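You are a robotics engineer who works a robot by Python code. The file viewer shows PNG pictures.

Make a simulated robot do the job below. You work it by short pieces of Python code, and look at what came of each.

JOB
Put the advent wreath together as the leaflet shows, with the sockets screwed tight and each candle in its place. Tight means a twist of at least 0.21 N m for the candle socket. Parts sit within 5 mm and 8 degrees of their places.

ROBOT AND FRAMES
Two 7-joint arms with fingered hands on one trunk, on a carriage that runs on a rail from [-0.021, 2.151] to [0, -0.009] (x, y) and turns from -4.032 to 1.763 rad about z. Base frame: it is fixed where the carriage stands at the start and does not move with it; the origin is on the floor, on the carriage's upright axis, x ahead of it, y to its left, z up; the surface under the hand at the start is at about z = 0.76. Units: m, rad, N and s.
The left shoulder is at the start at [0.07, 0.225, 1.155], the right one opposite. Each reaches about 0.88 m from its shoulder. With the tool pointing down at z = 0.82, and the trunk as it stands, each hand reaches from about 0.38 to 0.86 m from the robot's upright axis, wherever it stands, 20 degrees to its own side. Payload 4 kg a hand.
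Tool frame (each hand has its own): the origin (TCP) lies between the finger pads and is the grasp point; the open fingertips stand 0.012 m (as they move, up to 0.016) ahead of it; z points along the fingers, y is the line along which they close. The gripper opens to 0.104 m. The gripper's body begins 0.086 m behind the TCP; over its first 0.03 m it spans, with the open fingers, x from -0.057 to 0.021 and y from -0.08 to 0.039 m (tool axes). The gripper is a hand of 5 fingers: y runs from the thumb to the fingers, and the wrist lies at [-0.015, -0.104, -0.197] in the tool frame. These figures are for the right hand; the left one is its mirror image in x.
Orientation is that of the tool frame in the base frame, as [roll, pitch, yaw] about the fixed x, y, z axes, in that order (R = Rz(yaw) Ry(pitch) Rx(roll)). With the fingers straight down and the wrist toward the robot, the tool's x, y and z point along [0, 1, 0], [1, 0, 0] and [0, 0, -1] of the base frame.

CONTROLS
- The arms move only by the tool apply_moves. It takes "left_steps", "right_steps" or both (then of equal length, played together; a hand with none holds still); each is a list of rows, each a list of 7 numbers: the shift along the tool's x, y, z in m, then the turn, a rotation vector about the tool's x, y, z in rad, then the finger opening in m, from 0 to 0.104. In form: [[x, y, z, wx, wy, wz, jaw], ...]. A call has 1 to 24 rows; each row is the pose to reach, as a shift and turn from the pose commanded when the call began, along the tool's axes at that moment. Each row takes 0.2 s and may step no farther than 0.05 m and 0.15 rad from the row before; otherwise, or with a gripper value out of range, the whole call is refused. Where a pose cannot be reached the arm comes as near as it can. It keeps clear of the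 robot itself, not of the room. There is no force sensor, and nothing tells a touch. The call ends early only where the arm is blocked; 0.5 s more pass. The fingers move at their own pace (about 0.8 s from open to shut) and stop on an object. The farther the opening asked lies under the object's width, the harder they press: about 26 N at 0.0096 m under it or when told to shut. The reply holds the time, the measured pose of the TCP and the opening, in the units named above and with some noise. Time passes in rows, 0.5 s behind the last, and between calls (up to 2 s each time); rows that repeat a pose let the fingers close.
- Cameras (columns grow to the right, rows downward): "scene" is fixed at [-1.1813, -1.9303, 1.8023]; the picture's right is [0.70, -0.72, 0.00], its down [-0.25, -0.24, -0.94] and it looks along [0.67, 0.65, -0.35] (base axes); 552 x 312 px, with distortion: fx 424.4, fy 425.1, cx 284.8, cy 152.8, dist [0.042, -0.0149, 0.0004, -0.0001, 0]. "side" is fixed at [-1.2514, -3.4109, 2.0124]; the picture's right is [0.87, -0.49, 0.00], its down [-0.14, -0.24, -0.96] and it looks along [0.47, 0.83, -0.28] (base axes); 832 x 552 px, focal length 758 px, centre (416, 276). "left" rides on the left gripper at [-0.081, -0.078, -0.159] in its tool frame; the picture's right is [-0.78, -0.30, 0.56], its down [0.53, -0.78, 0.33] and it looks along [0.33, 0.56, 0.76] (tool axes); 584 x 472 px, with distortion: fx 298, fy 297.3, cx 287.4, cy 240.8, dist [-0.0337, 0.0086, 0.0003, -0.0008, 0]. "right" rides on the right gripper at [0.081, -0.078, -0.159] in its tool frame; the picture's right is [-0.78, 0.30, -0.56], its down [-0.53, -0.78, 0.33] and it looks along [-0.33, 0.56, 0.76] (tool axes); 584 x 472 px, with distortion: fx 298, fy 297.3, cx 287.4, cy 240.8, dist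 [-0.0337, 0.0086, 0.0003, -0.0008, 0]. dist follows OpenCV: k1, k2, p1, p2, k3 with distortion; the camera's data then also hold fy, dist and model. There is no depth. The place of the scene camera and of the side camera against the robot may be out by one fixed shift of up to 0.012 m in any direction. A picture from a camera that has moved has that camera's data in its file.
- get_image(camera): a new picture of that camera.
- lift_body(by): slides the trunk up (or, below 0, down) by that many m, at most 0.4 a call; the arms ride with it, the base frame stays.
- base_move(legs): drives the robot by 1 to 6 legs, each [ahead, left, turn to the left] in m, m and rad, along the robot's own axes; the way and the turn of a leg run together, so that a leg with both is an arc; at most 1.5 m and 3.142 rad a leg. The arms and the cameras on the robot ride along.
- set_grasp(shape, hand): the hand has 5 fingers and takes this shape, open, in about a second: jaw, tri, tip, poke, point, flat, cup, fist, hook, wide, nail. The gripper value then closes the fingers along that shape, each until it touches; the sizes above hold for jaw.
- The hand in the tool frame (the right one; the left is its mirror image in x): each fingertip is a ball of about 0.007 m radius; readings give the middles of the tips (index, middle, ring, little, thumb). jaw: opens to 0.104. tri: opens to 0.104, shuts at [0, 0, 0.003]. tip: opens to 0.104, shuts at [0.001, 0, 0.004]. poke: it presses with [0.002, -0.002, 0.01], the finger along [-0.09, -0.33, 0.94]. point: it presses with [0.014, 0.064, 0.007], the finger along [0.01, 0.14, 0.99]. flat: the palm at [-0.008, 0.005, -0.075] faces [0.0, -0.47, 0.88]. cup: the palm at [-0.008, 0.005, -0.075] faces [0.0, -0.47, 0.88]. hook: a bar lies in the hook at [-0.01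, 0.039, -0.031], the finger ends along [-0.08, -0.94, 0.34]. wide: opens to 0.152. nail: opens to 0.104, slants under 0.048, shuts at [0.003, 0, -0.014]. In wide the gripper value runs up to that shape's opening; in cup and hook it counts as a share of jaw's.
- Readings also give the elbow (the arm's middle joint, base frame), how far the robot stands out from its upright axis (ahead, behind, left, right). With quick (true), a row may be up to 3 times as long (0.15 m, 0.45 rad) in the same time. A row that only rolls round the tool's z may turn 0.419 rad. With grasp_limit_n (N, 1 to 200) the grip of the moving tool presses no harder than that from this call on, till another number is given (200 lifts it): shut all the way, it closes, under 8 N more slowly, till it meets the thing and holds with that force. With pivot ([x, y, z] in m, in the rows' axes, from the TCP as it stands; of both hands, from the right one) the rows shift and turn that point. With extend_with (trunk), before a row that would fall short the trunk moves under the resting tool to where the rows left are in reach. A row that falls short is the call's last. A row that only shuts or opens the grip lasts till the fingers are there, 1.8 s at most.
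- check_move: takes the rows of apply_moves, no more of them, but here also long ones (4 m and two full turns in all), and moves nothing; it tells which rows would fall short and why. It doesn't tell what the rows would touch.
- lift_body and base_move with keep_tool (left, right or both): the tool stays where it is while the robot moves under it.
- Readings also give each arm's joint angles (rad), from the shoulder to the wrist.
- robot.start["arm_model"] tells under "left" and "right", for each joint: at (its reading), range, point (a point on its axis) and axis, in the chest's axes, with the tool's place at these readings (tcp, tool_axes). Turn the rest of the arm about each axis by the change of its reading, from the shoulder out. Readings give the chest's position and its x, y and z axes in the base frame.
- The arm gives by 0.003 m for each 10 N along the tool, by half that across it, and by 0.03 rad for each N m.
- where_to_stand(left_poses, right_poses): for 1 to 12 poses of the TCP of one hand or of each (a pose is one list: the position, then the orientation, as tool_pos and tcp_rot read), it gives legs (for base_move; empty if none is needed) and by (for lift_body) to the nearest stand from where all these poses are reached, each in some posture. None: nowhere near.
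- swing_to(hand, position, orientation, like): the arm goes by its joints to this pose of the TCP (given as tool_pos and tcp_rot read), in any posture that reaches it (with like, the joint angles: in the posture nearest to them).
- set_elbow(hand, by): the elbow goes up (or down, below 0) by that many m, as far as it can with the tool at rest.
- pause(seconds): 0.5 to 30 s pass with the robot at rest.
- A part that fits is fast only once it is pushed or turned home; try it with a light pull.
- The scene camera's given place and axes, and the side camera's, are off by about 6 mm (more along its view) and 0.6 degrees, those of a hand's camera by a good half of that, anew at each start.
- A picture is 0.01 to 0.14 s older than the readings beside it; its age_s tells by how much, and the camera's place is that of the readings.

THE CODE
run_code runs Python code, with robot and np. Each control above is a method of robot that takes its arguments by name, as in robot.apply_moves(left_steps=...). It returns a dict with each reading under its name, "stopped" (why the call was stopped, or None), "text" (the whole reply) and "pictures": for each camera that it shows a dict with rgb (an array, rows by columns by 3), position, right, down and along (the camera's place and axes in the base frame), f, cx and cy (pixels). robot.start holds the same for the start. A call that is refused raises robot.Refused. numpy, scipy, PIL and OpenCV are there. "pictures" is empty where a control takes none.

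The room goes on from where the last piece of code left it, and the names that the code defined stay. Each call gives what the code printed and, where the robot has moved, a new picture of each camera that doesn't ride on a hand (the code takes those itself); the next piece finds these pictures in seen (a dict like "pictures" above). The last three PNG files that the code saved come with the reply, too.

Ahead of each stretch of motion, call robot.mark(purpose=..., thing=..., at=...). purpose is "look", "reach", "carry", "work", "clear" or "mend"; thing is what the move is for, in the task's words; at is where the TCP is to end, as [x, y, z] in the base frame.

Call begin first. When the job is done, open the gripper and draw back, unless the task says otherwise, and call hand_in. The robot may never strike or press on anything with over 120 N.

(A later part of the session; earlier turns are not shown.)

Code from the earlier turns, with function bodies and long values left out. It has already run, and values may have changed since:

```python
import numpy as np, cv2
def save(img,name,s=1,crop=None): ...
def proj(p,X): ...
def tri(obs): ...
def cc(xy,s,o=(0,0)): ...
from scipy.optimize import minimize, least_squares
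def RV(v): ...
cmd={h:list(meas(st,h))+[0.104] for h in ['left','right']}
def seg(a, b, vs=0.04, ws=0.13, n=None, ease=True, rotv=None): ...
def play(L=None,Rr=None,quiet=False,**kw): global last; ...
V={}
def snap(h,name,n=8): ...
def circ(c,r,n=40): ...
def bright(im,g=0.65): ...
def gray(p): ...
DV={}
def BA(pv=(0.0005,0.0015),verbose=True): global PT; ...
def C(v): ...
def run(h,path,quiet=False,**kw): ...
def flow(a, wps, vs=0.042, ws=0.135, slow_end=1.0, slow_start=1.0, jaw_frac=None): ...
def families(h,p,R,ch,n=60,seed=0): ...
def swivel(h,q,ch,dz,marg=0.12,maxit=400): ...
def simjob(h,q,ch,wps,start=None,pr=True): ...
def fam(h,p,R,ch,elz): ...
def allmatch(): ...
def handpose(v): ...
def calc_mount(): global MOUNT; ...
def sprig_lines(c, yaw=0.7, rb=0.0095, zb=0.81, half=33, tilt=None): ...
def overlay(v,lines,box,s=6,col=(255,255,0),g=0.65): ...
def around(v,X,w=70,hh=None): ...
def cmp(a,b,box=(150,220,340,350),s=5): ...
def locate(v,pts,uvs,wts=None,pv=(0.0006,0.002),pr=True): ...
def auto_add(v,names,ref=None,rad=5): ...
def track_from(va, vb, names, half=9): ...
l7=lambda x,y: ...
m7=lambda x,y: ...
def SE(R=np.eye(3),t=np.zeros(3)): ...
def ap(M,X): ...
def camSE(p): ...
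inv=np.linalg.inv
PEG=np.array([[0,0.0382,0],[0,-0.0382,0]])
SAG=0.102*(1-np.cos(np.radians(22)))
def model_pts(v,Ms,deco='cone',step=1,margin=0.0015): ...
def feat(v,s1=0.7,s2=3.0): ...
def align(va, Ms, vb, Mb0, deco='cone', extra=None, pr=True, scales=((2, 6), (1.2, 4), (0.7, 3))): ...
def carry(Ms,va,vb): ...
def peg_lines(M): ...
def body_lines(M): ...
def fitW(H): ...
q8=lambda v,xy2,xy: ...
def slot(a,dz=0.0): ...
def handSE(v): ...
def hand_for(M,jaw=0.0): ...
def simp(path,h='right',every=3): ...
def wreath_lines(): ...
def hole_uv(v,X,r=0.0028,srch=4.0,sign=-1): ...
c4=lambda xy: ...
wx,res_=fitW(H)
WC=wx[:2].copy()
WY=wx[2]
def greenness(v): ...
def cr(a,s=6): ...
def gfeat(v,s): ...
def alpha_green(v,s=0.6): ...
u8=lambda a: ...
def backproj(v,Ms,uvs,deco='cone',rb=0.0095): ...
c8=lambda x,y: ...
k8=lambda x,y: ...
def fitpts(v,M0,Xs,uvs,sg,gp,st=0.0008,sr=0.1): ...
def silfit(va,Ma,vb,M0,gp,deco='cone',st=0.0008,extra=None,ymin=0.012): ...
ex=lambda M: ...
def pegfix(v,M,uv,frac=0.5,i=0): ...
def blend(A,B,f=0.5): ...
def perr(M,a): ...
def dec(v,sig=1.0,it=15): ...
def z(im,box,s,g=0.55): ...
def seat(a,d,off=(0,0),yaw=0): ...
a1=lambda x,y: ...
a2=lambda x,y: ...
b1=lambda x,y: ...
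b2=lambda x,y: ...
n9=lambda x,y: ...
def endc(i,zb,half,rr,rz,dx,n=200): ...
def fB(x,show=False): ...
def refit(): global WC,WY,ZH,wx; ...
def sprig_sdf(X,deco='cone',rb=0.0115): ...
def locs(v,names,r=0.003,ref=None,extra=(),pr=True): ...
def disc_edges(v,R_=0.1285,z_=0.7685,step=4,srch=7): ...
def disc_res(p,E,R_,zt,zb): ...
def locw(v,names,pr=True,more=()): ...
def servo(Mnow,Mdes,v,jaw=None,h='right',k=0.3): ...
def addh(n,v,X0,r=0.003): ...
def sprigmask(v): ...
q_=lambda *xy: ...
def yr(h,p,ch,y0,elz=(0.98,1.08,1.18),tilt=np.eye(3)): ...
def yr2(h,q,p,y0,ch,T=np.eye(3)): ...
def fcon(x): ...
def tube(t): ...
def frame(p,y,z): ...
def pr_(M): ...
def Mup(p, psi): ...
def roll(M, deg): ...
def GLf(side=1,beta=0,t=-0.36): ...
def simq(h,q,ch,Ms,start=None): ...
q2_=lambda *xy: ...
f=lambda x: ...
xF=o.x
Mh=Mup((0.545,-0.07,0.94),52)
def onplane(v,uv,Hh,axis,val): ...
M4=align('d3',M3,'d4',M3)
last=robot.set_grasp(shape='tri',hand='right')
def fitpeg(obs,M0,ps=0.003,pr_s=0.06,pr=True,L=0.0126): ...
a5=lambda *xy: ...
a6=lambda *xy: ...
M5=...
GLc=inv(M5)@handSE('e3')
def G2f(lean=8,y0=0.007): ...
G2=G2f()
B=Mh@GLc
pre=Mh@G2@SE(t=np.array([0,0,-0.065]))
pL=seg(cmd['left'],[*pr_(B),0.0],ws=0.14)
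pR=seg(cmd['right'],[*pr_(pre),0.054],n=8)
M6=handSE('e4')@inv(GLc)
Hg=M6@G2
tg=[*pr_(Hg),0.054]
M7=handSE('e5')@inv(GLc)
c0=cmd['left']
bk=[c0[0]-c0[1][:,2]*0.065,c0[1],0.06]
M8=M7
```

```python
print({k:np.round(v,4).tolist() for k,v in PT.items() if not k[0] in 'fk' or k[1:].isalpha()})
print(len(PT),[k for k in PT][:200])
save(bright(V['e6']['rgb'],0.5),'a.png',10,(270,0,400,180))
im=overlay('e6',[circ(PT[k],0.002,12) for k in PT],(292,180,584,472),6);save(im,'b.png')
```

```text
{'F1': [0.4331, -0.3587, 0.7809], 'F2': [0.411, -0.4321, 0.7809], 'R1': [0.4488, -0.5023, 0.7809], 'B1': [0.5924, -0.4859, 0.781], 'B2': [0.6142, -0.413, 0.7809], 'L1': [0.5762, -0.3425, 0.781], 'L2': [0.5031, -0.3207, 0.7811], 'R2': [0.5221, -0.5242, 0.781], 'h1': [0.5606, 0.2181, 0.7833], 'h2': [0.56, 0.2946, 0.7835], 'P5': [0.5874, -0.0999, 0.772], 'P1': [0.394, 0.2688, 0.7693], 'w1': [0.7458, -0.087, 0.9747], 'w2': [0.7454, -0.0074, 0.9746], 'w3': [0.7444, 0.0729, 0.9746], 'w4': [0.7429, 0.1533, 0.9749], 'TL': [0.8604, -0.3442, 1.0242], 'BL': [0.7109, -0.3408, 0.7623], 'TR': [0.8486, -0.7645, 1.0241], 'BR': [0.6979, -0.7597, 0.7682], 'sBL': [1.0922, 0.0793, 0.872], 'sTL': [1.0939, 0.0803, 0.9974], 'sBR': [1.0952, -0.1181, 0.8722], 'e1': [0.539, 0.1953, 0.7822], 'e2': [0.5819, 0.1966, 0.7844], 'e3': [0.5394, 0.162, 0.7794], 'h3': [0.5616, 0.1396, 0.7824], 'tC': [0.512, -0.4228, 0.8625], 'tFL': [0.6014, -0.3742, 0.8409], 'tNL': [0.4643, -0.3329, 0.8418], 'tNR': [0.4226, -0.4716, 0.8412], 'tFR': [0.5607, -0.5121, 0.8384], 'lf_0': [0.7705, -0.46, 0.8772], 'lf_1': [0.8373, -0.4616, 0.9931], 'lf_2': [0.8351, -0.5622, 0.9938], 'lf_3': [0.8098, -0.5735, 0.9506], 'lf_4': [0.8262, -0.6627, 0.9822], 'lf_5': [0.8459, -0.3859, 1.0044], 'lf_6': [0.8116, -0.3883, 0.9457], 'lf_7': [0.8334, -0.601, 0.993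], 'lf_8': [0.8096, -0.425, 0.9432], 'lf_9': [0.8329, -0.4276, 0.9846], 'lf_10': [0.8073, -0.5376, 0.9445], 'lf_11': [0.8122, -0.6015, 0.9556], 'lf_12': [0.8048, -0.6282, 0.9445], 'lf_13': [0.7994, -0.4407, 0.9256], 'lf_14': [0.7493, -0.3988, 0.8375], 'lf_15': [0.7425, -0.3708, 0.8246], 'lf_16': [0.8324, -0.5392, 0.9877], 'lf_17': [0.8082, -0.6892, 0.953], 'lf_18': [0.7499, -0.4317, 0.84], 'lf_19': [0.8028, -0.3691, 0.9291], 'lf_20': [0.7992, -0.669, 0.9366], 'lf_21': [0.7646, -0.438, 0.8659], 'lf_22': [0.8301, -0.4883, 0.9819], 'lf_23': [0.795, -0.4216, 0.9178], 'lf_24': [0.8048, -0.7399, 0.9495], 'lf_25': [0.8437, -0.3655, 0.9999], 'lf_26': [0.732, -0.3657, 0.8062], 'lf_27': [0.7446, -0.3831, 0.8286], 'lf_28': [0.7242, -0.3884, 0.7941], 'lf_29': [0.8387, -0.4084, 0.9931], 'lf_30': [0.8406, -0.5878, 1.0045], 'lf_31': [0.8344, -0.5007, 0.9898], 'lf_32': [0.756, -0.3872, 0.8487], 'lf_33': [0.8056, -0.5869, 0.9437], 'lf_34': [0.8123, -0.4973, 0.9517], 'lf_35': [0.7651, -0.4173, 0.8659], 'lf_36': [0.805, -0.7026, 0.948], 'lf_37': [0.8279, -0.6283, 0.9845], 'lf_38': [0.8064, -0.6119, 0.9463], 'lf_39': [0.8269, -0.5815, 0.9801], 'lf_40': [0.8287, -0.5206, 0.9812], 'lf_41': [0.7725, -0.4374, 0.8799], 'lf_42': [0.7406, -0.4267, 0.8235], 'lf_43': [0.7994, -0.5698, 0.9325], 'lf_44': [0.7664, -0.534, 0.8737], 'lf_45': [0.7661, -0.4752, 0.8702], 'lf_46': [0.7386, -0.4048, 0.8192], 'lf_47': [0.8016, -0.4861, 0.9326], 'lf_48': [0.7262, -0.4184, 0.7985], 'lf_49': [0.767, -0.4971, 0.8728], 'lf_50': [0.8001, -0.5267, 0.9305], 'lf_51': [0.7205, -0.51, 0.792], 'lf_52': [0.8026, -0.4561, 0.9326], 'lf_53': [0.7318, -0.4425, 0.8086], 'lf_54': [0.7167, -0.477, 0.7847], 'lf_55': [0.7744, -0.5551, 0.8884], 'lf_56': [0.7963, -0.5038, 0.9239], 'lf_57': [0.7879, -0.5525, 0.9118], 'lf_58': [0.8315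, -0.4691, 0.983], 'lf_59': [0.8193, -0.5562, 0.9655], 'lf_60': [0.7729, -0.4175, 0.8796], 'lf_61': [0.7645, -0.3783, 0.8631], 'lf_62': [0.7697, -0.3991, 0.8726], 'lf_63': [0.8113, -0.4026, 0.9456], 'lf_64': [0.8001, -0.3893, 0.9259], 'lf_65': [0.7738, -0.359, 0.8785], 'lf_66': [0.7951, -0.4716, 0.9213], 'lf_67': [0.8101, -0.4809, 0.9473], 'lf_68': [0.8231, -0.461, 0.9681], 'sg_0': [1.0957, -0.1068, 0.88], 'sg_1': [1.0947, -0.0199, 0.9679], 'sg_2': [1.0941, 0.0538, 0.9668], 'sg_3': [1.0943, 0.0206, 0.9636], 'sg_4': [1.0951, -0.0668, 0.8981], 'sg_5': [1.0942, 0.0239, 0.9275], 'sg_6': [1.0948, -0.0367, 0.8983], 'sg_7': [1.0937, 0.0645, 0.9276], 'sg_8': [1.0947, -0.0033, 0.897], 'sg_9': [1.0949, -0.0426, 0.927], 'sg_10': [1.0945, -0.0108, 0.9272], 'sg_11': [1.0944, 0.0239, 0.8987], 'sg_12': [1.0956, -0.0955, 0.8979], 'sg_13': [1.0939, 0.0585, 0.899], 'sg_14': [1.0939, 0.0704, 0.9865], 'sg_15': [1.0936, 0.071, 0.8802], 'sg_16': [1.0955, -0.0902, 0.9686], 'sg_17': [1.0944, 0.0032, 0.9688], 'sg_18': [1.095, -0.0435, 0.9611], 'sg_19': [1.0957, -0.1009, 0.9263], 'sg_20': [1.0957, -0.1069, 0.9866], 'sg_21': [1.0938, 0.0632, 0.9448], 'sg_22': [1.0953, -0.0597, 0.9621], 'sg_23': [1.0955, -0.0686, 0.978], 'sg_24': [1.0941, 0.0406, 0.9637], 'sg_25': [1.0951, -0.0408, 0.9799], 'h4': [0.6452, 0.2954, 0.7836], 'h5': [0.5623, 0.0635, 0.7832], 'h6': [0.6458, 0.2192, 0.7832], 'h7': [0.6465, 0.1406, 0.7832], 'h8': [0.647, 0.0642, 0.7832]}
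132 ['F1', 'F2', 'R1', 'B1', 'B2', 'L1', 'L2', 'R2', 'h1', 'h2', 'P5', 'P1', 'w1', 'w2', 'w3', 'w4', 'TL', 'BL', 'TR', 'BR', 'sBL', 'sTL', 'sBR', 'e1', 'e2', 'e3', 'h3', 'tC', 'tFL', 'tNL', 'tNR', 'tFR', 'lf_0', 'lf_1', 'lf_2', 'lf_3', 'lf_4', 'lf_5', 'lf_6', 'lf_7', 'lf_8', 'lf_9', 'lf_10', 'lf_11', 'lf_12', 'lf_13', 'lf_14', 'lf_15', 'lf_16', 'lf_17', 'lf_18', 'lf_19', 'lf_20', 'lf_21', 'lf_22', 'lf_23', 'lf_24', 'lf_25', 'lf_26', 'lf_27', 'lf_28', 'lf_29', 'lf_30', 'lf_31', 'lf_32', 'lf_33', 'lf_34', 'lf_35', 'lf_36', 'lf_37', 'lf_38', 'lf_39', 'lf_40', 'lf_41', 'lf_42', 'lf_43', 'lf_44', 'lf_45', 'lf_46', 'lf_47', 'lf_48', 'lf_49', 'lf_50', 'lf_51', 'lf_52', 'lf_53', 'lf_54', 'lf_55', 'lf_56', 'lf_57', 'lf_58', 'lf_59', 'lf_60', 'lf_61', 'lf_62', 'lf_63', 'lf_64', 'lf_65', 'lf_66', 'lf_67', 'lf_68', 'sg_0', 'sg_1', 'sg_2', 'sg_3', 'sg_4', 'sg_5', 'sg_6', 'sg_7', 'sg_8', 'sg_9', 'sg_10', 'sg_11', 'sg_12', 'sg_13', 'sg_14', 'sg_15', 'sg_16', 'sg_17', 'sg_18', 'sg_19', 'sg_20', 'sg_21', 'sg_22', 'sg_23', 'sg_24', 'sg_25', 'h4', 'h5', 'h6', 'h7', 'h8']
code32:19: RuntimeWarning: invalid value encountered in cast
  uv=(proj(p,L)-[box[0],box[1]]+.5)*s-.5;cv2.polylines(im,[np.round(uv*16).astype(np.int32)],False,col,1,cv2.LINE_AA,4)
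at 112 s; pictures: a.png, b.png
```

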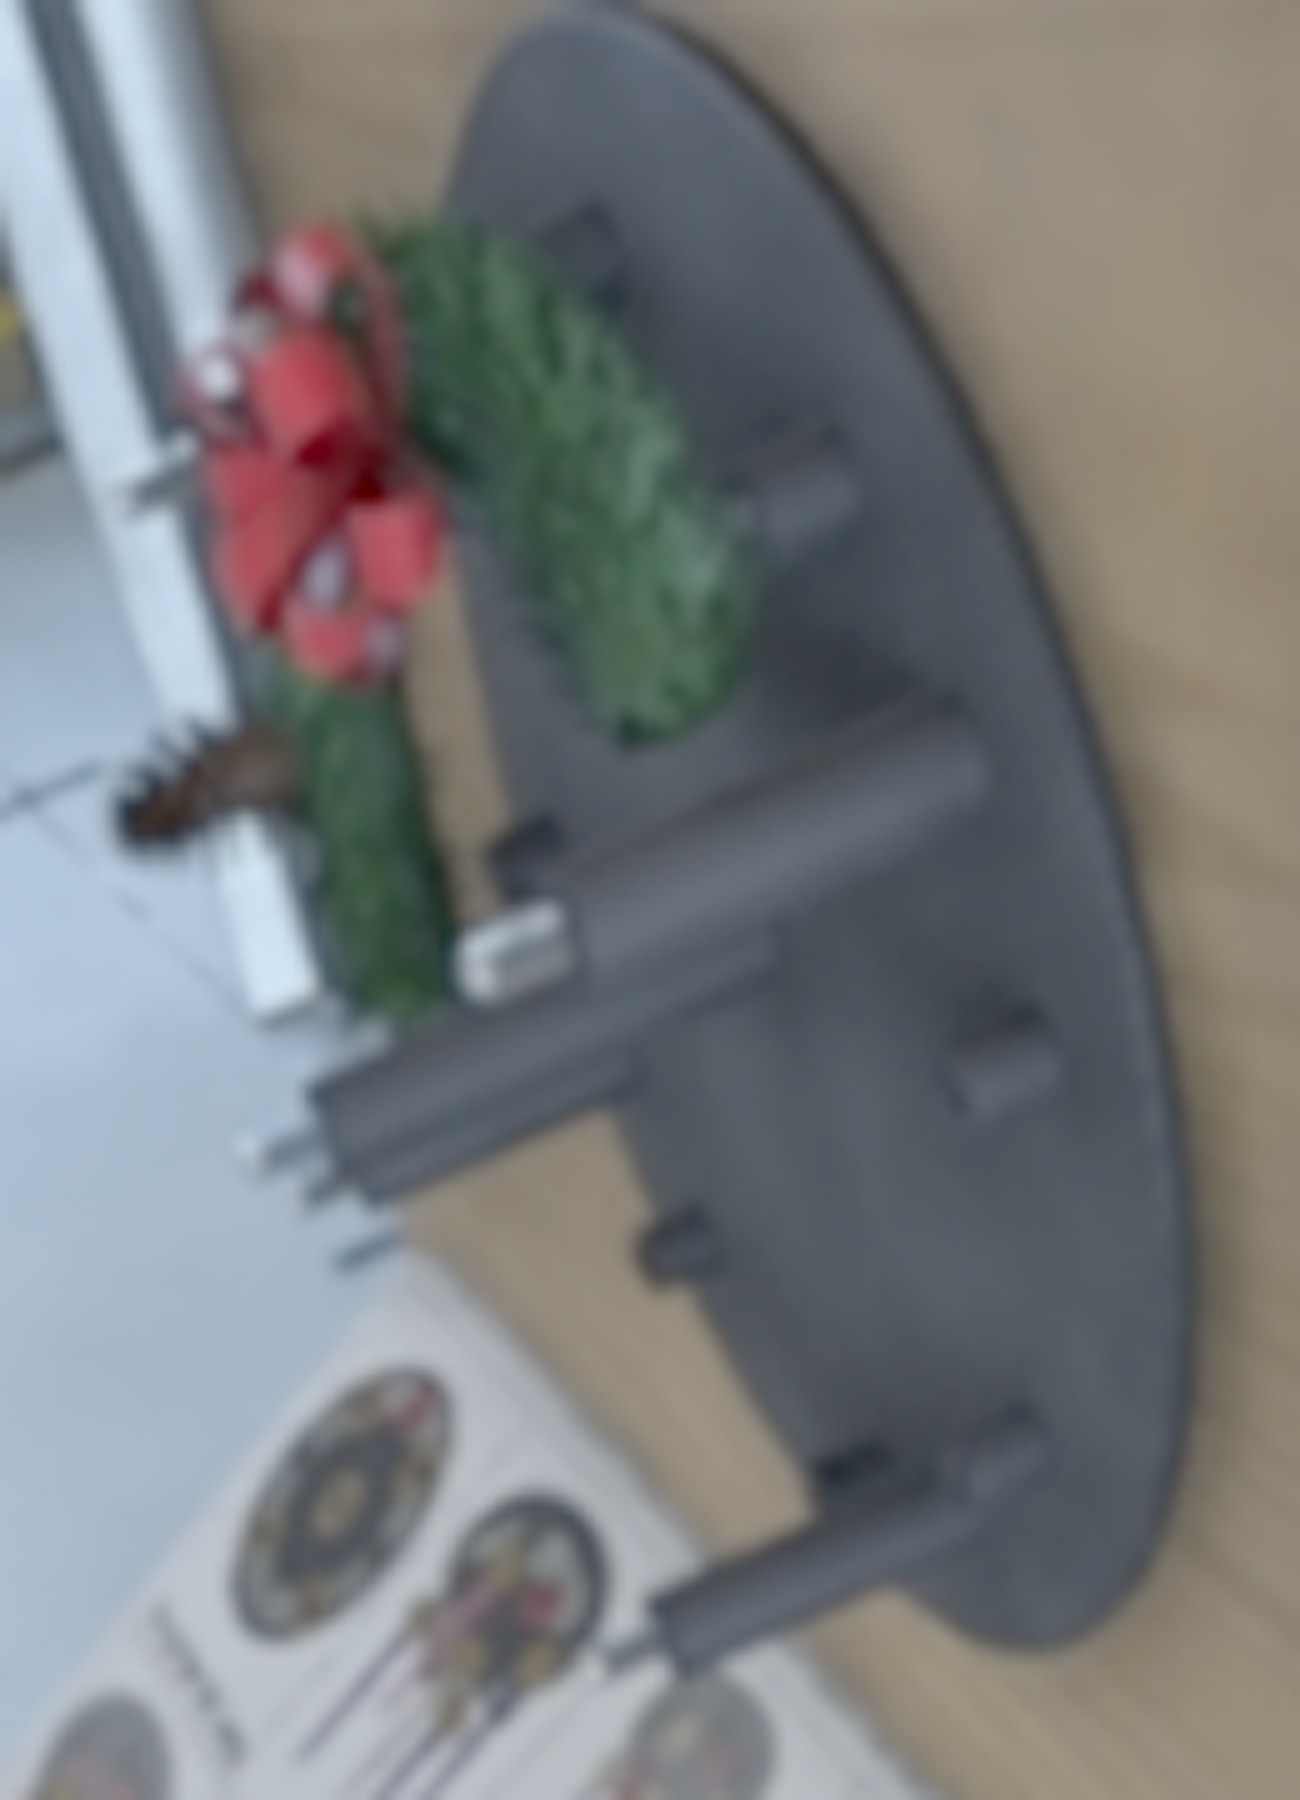

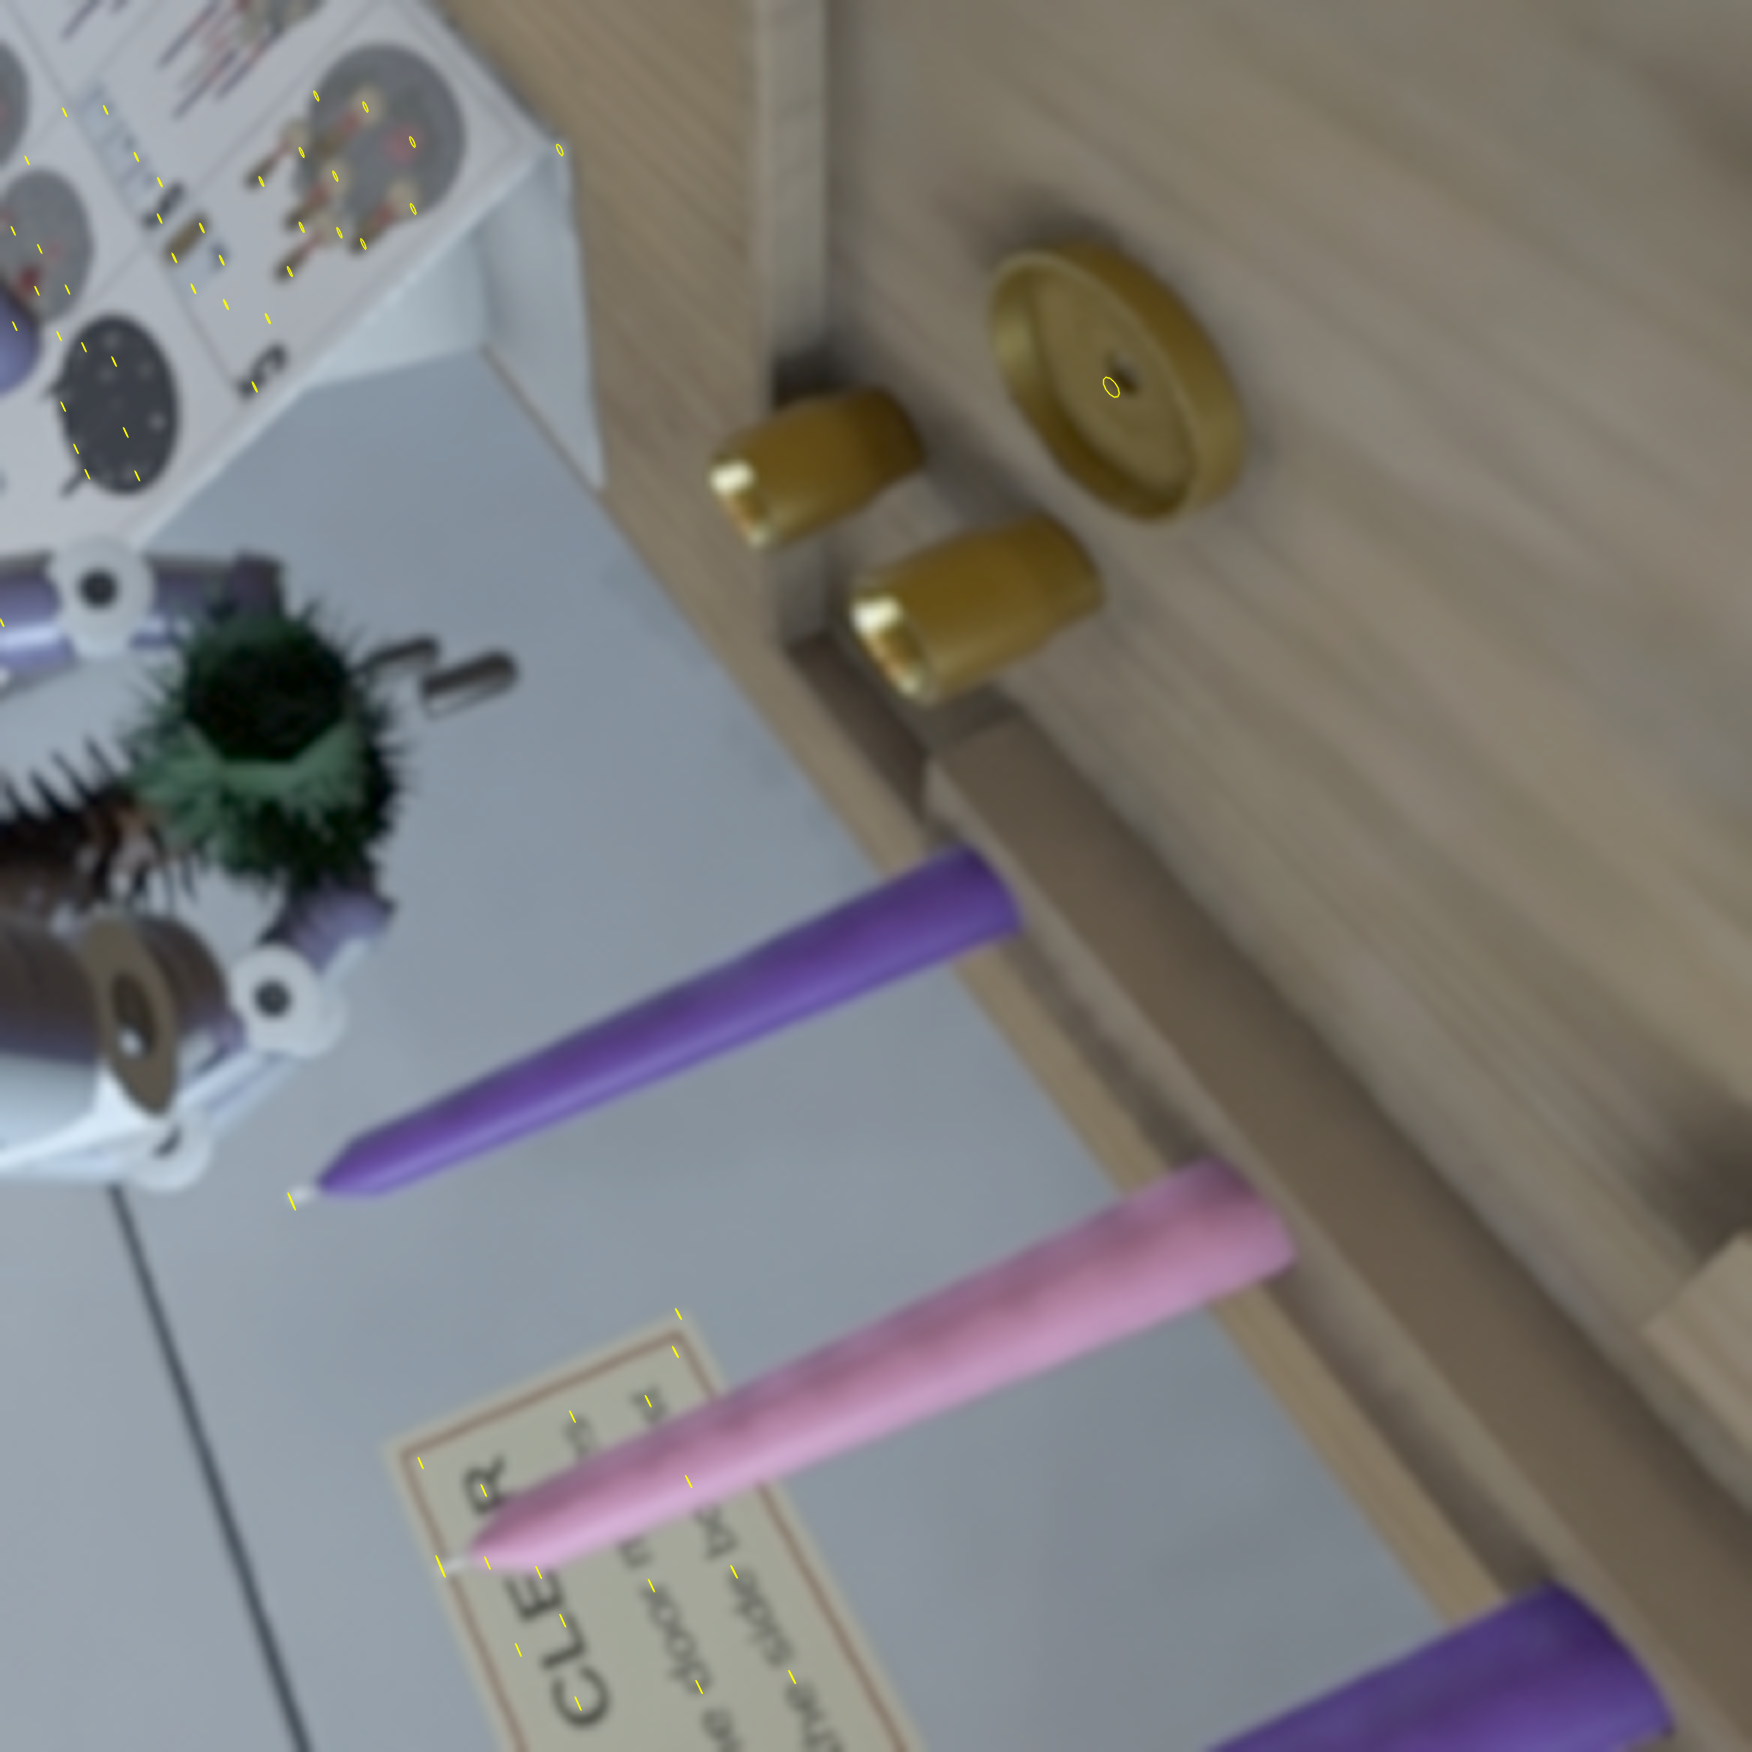

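```python
b10_=lambda *xy:cc(xy,10,(270,0));b6=lambda *xy:cc(xy,6,(292,180))
def stud(k):
    a={'NL':135,'FL':45,'FR':-45,'NR':-135}
    if k=='C': return np.r_[WC,0.863]
    return np.r_[WC+wx[3]*np.array([np.cos(WY+np.radians(a[k])),np.sin(WY+np.radians(a[k]))]),0.841]
E6=[(stud('NL'),b10_(465,975),.5),(stud('C'),b10_(250,1158),.6),(stud('FL'),b10_(607,1668),.5),(stud('FR'),b10_(308,1198),.6),(stud('NR'),b10_(122,500),.8),(PT['L2'],b10_(955,1090),.6),(PT['L1'],b10_(952,1478),.7),(PT['B1'],b10_(650,1260),.7),(PT['w1'],b6(290,1198),.6),(PT['w2'],b6(440,1566),.6),(PT['P5']-[0,0,0.001],b6(1124,378),1.0),(PT['BL'],b6(557,150),1.0),(PT['sBR'],b6(678,1312),1.0)]
DV.pop('e6',None);locate('e6',[e[0] for e in E6],[e[1] for e in E6],[e[2] for e in E6],pv=(0.002,0.004))
locs('d8',['h3','h5','h7','h8','h6','h1'])
c12=lambda *xy:cc(xy,12,(260,210));c9=lambda *xy:cc(xy,9,(140,200))
print('thumb mark',tri([(C('e6'),c12(581,817)),(C('d8'),c9(1113,1308))]),'idx mark',tri([(C('e6'),b6(272,998)),(C('d8'),c9(1262,403))]))
X,e=tri([(C('e6'),c12(917,1022)),(C('d8'),c9(350,628))]);print('end',X,e,ap(inv(M8),X))
print(ap(SE(RV(xF[3:6])*0),endc(1,*xF[6:7],*xF[8:],200).mean(0)))
```

```text
e6 dv [ 1.52  0.78  2.54 -1.84 -1.18  1.28] res [[1.14, 0.1], [0.21, 0.62], [-1.14, 0.24], [-1.01, 0.2], [-0.09, -0.25], [0.22, 0.01], [1.01, -0.55], [-0.02, 0.09], [-0.05, 0.08], [-0.14, -0.06], [-0.79, -0.39], [0.39, -1.35], [0.27, -0.26]]
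d8 dv [-0.32  0.39 -0.13 -1.73  0.11 -0.27] res [[-0.23, 0.4], [-0.15, -0.15], [0.13, -0.11], [0.04, -0.07], [0.31, 0.1], [-0.06, -0.02]]
thumb mark (array([ 0.5206, -0.0984,  0.9534]), [0.0004, 0.0004]) idx mark (array([ 0.5523, -0.0422,  0.9548]), [0.0002, 0.0002])
end [ 0.4906 -0.0484  0.9391] [0.0008, 0.0008] [ 0.011  -0.0549  0.03  ]
[0. 0. 0.]
at 112 s; pictures: none, as the robot has not moved
```

```python
ENDC=[np.array([0.0109,0.0552,0.0302]),np.array([0.0109,-0.0552,0.0302])]
def fitpts(obs,M0,ps=0.003,pr_s=0.06,pr=True):
    # obs: (view, uv, model point, sigma, T) with T: motion of the sprig from M0's moment to that view
    cen=np.array([0,0,0.03])
    pose=lambda x:M0@SE(np.eye(3),cen+x[:3])@SE(RV(x[3:]))@SE(np.eye(3),-cen)
    def f(x):
        M=pose(x);e=[]
        for ob in obs:
            v,uv,X,s=ob[:4];Tm=ob[4] if len(ob)>4 else np.eye(4);e+=list((proj(C(v),ap(Tm@M,X))[0]-uv)/s)
        return np.r_[e,x[:3]/ps,x[3:]/pr_s]
    o=least_squares(f,np.zeros(6),x_scale=[1e-3]*3+[1e-2]*3,loss='soft_l1',f_scale=1.5)
    if pr:
        cov=inv(o.jac.T@o.jac);Jp=np.array([(ap(inv(pose(o.x))@pose(o.x+1e-6*e),PEG)-PEG).ravel()/1e-6 for e in np.eye(6)]).T
        print('fit d',np.round(o.x[:3]*1e3,1),np.round(np.degrees(o.x[3:]),1),'res',np.round(o.fun[:-6],1),'peg sd',np.round(np.sqrt(np.diag(Jp@cov@Jp.T))*1e3,2))
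    return pose(o.x)
TOP=np.array([0,0,0.0126])
O8=[('e6',c12(1408,977),PEG[1],.5),('e6',c12(1240,1045),PEG[1]+TOP,.5),('e6',c12(1252,940),PEG[0],.5),('e6',c12(917,1022),ENDC[1],.8),('d8',c9(350,628),ENDC[1],.8)]
M8=fitpts(O8,M7)
INH=inv(M8)@handSE('d8');print(np.round(ap(INH,V['d8']['tips'])*1000,1))
tg=hand_for(slot(90,0.012));ov=hand_for(slot(90,0.075))
robot.mark(purpose='carry',thing='pine cone sprig to the left slot',at=[float(x) for x in hand_for(slot(90,-0.013))[0]])
mid=[np.array([0.565,-0.2,0.925]),blend(SE(cmd['right'][1]),SE(ov[1]),0.6)[:3,:3],0.0]
path=flow(cmd['right'],[mid,ov,tg],vs=0.03,ws=0.1);path+=[path[-1]]
print(len(path),tg[0]);o=simp(path)
```

```text
fit d [-0.4  0.4 -2.3] [-1.4 -1.5  0.2] res [ 0.1 -0.7 -1.1  2.   0.1 -0.1  0.9  1.5 -0.7  1.6] peg sd [0.5  0.61 0.49 0.41 0.61 0.31]
[[-24.9  -2.5  34.4]
 [-24.6  15.5  34.2]
 [  9.3  30.8  99.5]
 [  9.3  41.3 104.3]
 [ 19.7   7.4  28. ]]
14 [ 0.5258 -0.3356  0.8265]
0 [ 0.3   0.98 -0.38  2.08  1.05 -1.03  0.01] [ 0.29 -0.44  1.05] 0.0000 m 0.44
3 [ 0.14  1.21 -0.27  1.98  1.38 -0.88 -0.39] [ 0.26 -0.49  1.11] 0.0000 m 0.54
6 [-0.39  1.47  0.06  1.89  1.81 -0.66 -0.87] [ 0.24 -0.52  1.2 ] 0.0002 m 0.62
9 [-0.71  1.24  0.48  1.79  1.82 -0.91 -1.21] [ 0.18 -0.52  1.15] 0.0000 m 0.44
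12 [-0.57  1.23  0.21  1.68  1.87 -0.8  -1.36] [ 0.19 -0.52  1.13] 0.0000 m 0.58
13 [-0.57  1.23  0.21  1.68  1.87 -0.8  -1.36] [ 0.19 -0.52  1.13] 0.0000 m 0.58
at 112 s; pictures: none, as the robot has not moved
```

```python
run('right',path,grasp_limit_n=16)
snap('right','d9',12);snap('left','e7',12);print(V['d9']['tips'],last['right_finger_gap'])
def sameL(v,ref):
    for k in ('position','right','down','along'): V[v][k]=V[ref][k]
    DV[v]=DV[ref].copy()
    A=gray(V[ref]).astype(np.uint8);B=gray(V[v]).astype(np.uint8)
    return A,B
A_,B_=sameL('e7','e6')
pts=np.float32([[q] for q in [b6(290,1198),b6(1124,378),b6(735,480),b6(878,615),b10_(310,390),b10_(1000,1640),b6(678,1330)]])
o,s,e=cv2.calcOpticalFlowPyrLK(A_,B_,pts,None,winSize=(21,21),maxLevel=1);print(np.round(o-pts,2).reshape(-1,2).tolist())
M9=carry(M8,'d8','d9');perr(M9,90)
save(overlay('d9',peg_lines(M9)+wreath_lines()+body_lines(M9),(0,0,584,472),3),'a.png')
save(overlay('e7',peg_lines(M9)+[circ(PT[n],0.0027,20) for n in ('L1','L2')],(290,70,400,180),15,g=0.5),'b.png')
save(cmp('d8','d9',(160,220,340,350),5),'c.png')
```

```text
right pos [ 0.5305 -0.3345  0.8368] err mm [ 4.7  1.1 10.3] rot err [0.    0.015 0.002] gap 0.0295 q [-0.496, 1.155, 0.251, 1.672, 1.773, -0.923, -1.307]
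[[ 0.0088  0.0178  0.0032]
 [-0.0086  0.0176  0.0042]
 [-0.0255 -0.004  -0.0655]
 [-0.0361 -0.0044 -0.0699]
 [ 0.0013 -0.0278  0.0026]] 0.0295
[[-0.5199999809265137, -0.07999999821186066], [-0.5799999833106995, 0.009999999776482582], [-0.6399999856948853, 0.05999999865889549], [-0.550000011920929, 0.0], [-0.09000000357627869, -0.1599999964237213], [-0.3799999952316284, -0.1599999964237213], [-0.46000000834465027, 0.07999999821186066]]
[[17.8, -11.2, 26.7], [17.6, -10.6, 16.8]] [ 7.4 -8.2 -0.7]
at 115 s; pictures: scene, side, a.png, b.png, c.png
```

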